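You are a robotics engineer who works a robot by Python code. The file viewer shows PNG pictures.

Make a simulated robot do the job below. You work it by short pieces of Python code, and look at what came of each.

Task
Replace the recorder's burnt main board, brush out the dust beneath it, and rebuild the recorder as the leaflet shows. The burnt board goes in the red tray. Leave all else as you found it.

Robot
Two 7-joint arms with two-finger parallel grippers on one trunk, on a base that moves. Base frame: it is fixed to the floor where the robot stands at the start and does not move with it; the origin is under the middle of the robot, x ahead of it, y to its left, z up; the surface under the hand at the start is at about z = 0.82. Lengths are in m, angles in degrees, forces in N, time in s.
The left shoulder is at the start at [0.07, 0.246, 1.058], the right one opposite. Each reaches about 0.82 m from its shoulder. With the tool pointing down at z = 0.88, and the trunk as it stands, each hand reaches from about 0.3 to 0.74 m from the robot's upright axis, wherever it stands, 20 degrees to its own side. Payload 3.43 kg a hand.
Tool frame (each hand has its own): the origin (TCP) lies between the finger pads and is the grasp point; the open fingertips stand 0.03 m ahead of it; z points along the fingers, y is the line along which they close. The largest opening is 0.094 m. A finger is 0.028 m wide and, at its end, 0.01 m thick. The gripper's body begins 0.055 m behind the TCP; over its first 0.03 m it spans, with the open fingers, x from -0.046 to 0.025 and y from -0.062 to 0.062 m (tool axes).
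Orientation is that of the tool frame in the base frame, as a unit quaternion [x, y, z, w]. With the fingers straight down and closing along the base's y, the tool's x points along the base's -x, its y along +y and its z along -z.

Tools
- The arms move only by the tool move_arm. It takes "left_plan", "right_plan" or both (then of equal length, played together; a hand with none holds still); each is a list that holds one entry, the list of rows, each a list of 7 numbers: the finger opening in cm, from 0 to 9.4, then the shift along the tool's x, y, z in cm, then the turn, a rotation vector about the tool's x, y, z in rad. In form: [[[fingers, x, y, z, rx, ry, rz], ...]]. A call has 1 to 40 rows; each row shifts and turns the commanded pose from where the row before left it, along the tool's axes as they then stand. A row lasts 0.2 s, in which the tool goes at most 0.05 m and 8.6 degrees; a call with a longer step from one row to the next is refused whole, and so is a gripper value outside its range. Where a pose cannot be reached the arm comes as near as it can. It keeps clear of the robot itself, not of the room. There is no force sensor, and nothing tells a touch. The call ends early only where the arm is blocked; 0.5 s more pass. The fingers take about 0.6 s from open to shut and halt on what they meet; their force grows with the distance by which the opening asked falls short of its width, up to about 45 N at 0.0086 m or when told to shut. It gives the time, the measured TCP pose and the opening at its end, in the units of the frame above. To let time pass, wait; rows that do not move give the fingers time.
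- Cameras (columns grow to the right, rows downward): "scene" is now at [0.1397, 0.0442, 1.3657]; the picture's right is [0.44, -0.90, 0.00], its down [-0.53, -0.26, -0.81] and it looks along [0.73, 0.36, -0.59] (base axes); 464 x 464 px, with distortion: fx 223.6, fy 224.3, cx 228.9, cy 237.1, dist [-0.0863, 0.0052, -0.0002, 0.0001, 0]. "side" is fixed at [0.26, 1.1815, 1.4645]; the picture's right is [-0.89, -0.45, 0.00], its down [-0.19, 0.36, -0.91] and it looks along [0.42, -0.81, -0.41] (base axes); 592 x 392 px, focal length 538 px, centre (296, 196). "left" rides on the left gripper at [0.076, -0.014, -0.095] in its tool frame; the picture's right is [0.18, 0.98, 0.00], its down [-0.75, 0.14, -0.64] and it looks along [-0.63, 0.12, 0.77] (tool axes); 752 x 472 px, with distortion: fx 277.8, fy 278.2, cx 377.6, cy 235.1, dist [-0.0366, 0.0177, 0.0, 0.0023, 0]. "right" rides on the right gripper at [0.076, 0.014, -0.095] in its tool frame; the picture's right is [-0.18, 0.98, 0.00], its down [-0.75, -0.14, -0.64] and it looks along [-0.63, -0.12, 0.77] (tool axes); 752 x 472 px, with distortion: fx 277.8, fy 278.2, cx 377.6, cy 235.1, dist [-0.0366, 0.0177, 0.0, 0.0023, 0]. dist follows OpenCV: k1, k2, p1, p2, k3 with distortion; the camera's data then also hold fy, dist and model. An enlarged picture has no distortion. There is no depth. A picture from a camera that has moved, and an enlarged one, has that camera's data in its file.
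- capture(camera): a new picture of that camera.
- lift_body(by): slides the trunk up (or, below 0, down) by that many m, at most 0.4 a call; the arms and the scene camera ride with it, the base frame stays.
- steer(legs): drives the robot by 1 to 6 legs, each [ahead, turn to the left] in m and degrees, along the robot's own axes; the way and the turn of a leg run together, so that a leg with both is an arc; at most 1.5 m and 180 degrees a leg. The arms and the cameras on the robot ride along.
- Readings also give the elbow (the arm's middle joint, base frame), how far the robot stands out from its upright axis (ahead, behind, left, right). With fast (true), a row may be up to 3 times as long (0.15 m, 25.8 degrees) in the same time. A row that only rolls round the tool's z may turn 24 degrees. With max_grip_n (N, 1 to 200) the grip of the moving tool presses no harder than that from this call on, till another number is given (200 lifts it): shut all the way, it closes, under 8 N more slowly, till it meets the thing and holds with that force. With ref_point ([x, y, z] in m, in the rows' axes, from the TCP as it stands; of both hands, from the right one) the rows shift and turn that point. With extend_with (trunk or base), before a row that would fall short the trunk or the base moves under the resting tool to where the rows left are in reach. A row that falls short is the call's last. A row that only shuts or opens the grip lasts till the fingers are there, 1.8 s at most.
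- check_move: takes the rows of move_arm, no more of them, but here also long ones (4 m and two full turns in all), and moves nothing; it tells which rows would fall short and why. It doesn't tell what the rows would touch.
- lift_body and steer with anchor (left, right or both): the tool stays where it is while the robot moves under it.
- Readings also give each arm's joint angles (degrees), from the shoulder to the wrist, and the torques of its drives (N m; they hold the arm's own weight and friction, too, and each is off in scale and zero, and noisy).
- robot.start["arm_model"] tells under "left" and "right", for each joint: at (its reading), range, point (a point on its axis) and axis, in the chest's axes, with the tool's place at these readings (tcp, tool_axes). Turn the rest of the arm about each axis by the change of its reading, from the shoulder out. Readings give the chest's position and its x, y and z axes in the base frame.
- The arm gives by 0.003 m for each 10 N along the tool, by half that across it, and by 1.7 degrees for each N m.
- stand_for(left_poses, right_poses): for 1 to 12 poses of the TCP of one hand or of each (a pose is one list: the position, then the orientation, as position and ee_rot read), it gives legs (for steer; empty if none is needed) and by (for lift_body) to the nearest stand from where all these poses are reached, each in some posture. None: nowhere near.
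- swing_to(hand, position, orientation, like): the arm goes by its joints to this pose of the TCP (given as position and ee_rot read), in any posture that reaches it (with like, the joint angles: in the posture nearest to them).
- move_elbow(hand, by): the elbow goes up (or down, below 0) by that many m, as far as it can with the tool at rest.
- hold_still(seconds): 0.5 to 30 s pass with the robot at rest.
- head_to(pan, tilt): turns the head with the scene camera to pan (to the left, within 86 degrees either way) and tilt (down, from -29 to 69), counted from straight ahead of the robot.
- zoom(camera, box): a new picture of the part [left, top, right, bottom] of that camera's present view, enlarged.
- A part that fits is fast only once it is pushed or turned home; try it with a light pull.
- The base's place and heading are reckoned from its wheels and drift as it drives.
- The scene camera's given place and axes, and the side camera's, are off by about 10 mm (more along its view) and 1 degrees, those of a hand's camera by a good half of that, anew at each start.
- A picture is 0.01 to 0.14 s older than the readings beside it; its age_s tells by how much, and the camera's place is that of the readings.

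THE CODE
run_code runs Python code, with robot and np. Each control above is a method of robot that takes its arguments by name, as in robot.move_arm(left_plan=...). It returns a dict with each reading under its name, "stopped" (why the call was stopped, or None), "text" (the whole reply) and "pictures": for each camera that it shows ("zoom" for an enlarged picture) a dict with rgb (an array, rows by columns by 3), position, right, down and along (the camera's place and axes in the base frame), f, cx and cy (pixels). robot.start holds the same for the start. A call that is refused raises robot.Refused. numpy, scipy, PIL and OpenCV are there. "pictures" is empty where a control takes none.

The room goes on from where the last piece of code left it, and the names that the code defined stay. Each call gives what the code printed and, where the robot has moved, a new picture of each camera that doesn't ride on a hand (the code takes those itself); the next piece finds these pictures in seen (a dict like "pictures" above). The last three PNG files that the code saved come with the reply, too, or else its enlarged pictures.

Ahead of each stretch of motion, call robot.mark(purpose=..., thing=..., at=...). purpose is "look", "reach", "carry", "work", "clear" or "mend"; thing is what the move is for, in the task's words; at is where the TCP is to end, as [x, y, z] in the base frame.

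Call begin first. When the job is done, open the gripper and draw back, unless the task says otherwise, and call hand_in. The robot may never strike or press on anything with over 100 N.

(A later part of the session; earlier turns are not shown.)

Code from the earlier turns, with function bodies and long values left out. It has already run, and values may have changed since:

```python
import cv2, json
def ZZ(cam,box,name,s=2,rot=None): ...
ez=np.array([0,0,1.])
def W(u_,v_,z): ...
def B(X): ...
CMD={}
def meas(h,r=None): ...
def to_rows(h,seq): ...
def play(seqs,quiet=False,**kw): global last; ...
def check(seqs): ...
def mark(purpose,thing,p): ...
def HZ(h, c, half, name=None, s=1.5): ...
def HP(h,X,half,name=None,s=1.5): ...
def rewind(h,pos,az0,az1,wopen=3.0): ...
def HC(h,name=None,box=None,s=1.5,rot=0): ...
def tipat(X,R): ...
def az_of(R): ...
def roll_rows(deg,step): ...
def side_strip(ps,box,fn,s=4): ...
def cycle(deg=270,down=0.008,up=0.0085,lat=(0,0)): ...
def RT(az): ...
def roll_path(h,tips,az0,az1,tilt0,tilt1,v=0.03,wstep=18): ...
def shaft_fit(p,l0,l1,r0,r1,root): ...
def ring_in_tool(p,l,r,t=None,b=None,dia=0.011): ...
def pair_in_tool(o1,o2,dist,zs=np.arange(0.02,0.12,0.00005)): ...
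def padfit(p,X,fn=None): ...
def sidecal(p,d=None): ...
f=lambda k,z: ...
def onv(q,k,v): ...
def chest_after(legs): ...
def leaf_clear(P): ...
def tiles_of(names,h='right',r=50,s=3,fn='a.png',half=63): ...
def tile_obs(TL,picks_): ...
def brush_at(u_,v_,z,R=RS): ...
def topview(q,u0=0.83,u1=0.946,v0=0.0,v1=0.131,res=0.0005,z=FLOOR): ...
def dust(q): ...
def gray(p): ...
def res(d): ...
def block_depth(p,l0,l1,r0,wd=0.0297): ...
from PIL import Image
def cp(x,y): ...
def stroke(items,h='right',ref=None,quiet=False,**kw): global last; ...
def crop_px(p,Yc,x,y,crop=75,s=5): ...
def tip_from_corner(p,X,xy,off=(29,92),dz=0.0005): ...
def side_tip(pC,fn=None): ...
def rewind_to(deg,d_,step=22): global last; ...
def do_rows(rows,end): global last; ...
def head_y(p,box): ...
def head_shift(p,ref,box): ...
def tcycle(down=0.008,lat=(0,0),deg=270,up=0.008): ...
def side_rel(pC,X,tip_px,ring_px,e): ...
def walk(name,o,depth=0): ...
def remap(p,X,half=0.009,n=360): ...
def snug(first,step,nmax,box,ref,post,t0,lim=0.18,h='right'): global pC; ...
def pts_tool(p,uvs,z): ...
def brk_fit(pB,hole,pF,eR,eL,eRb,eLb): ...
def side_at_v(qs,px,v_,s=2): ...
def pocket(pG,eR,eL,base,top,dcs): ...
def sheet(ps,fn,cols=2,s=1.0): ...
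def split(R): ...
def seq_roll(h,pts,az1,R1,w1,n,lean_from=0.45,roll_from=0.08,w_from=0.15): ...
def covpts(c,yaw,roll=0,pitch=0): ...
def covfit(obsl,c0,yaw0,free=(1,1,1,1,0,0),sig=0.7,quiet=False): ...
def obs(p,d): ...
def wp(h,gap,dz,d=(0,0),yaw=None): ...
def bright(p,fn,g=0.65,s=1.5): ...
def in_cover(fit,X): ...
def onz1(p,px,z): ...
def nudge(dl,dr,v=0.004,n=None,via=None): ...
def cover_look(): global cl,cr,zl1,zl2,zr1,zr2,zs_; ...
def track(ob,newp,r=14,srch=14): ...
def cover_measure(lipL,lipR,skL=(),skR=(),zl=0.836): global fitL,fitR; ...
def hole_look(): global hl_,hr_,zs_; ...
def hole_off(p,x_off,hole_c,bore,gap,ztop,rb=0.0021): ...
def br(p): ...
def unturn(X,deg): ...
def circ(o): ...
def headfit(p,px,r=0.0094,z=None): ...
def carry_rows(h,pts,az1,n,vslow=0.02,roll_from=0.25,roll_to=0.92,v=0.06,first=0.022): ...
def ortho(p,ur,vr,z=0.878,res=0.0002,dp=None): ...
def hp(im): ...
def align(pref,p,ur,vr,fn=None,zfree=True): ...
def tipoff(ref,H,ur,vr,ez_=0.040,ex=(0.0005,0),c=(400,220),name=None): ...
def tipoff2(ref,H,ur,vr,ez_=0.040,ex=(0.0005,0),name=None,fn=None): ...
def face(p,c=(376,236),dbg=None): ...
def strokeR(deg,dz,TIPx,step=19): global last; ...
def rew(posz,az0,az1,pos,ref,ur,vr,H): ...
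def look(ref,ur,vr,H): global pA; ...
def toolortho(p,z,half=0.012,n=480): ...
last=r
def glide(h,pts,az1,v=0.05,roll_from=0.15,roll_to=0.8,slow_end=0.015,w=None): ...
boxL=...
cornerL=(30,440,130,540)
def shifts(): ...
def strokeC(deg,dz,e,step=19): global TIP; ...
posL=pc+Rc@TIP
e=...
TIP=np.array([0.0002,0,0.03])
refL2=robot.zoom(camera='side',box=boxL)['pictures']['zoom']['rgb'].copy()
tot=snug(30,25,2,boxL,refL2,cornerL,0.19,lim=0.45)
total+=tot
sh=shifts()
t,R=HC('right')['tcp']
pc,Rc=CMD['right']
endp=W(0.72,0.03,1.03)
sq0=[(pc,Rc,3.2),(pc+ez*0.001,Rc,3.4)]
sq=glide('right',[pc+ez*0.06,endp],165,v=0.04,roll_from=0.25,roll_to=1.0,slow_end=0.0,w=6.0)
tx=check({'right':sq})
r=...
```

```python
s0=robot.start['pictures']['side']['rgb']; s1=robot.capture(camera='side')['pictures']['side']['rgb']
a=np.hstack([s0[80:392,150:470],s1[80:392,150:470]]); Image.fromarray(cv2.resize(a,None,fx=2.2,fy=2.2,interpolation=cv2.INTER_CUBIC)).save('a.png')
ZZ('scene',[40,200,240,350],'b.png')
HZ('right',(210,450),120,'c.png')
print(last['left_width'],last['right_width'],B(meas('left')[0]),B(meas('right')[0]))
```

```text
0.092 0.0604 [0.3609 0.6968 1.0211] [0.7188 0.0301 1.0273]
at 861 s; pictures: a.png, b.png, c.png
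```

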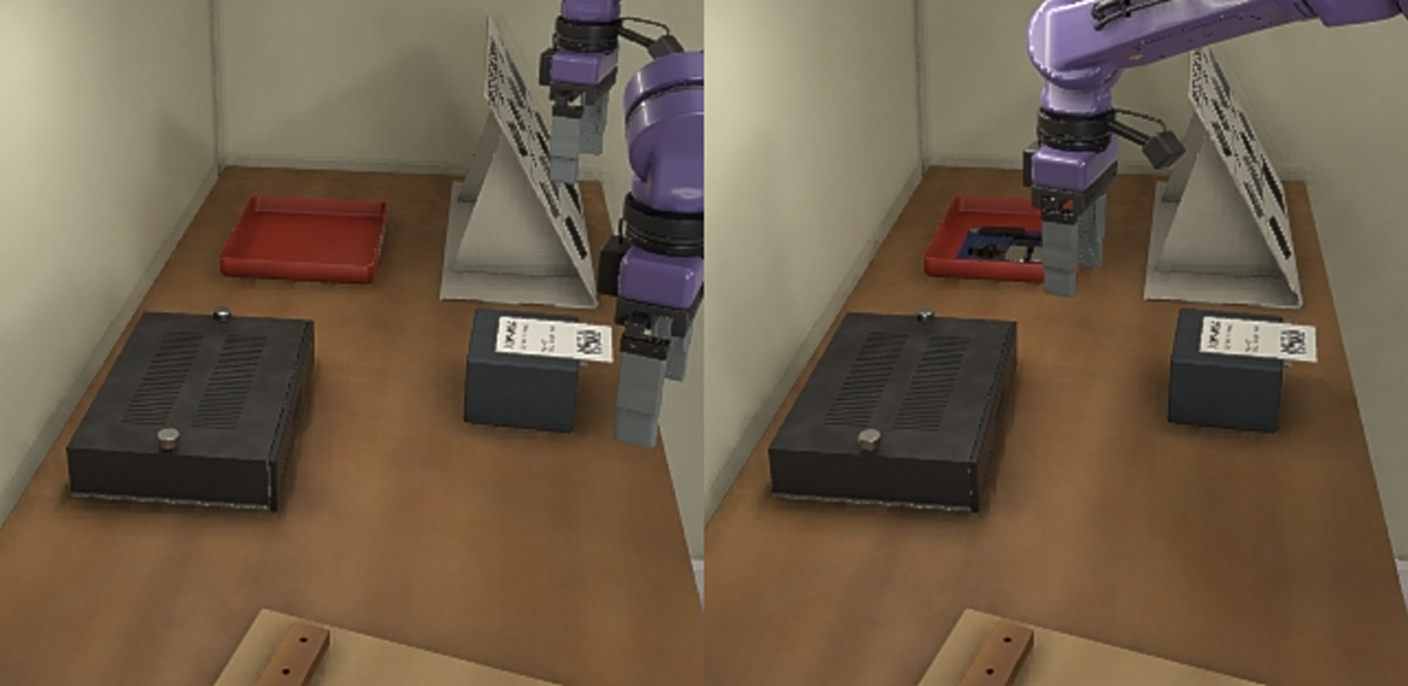

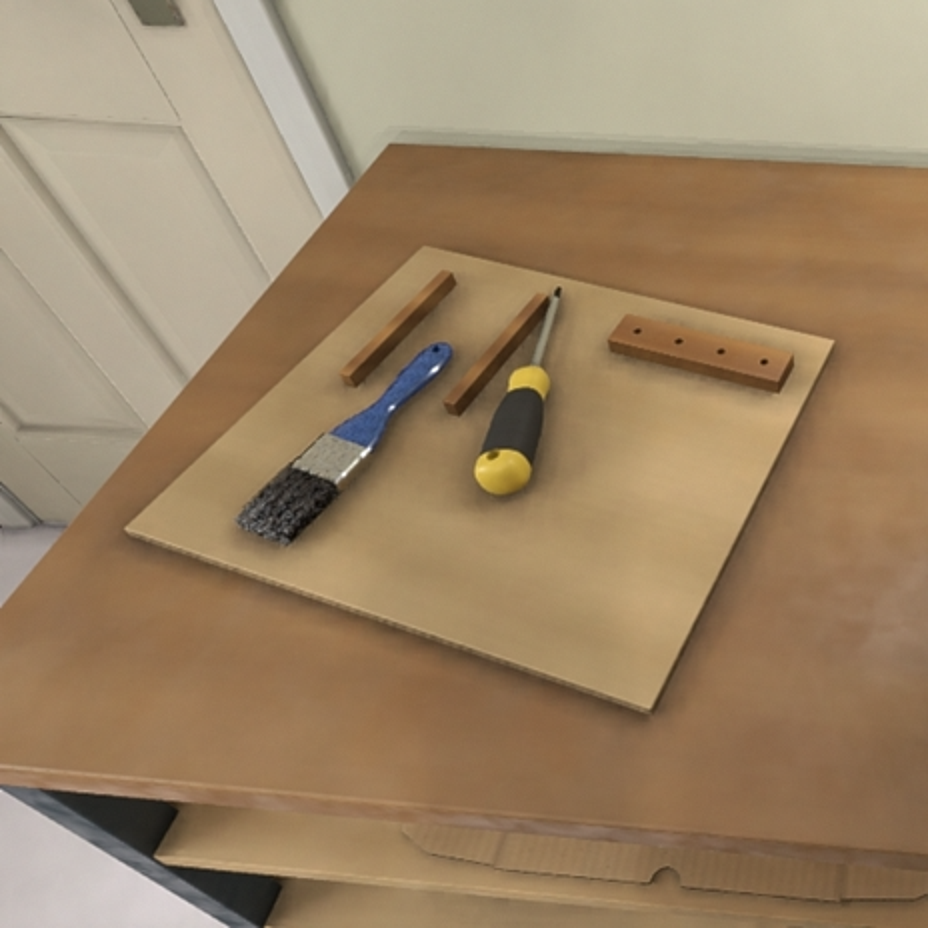

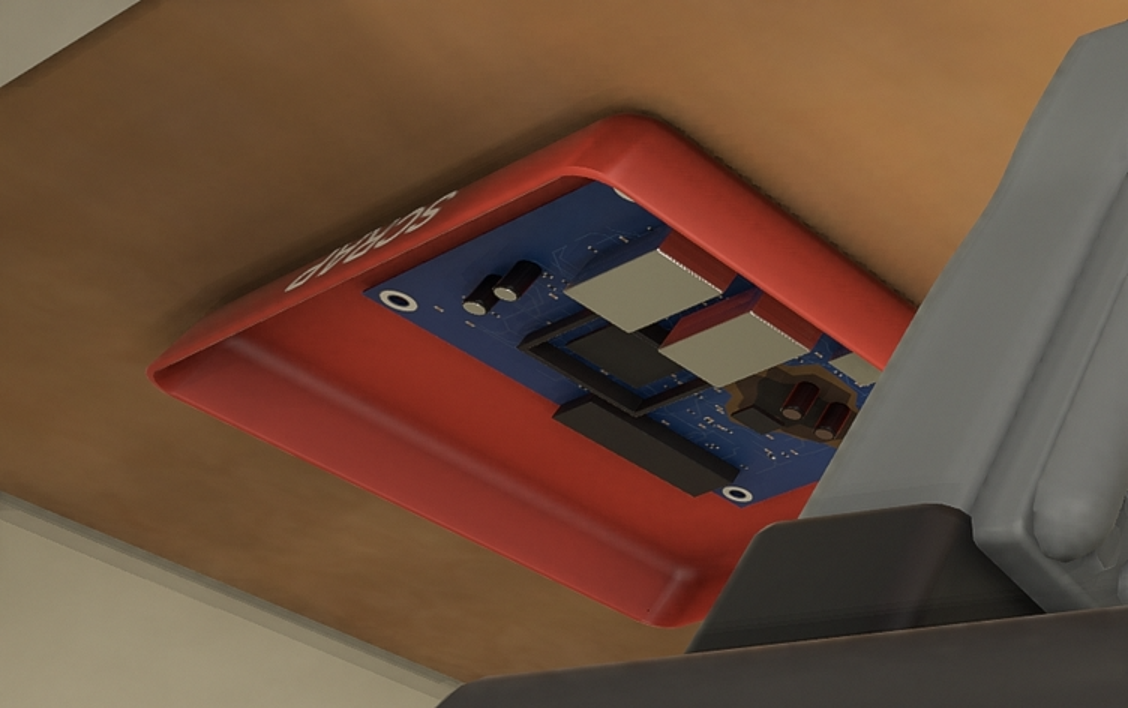

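Request:
hand_in()

```text
Handed in.
```

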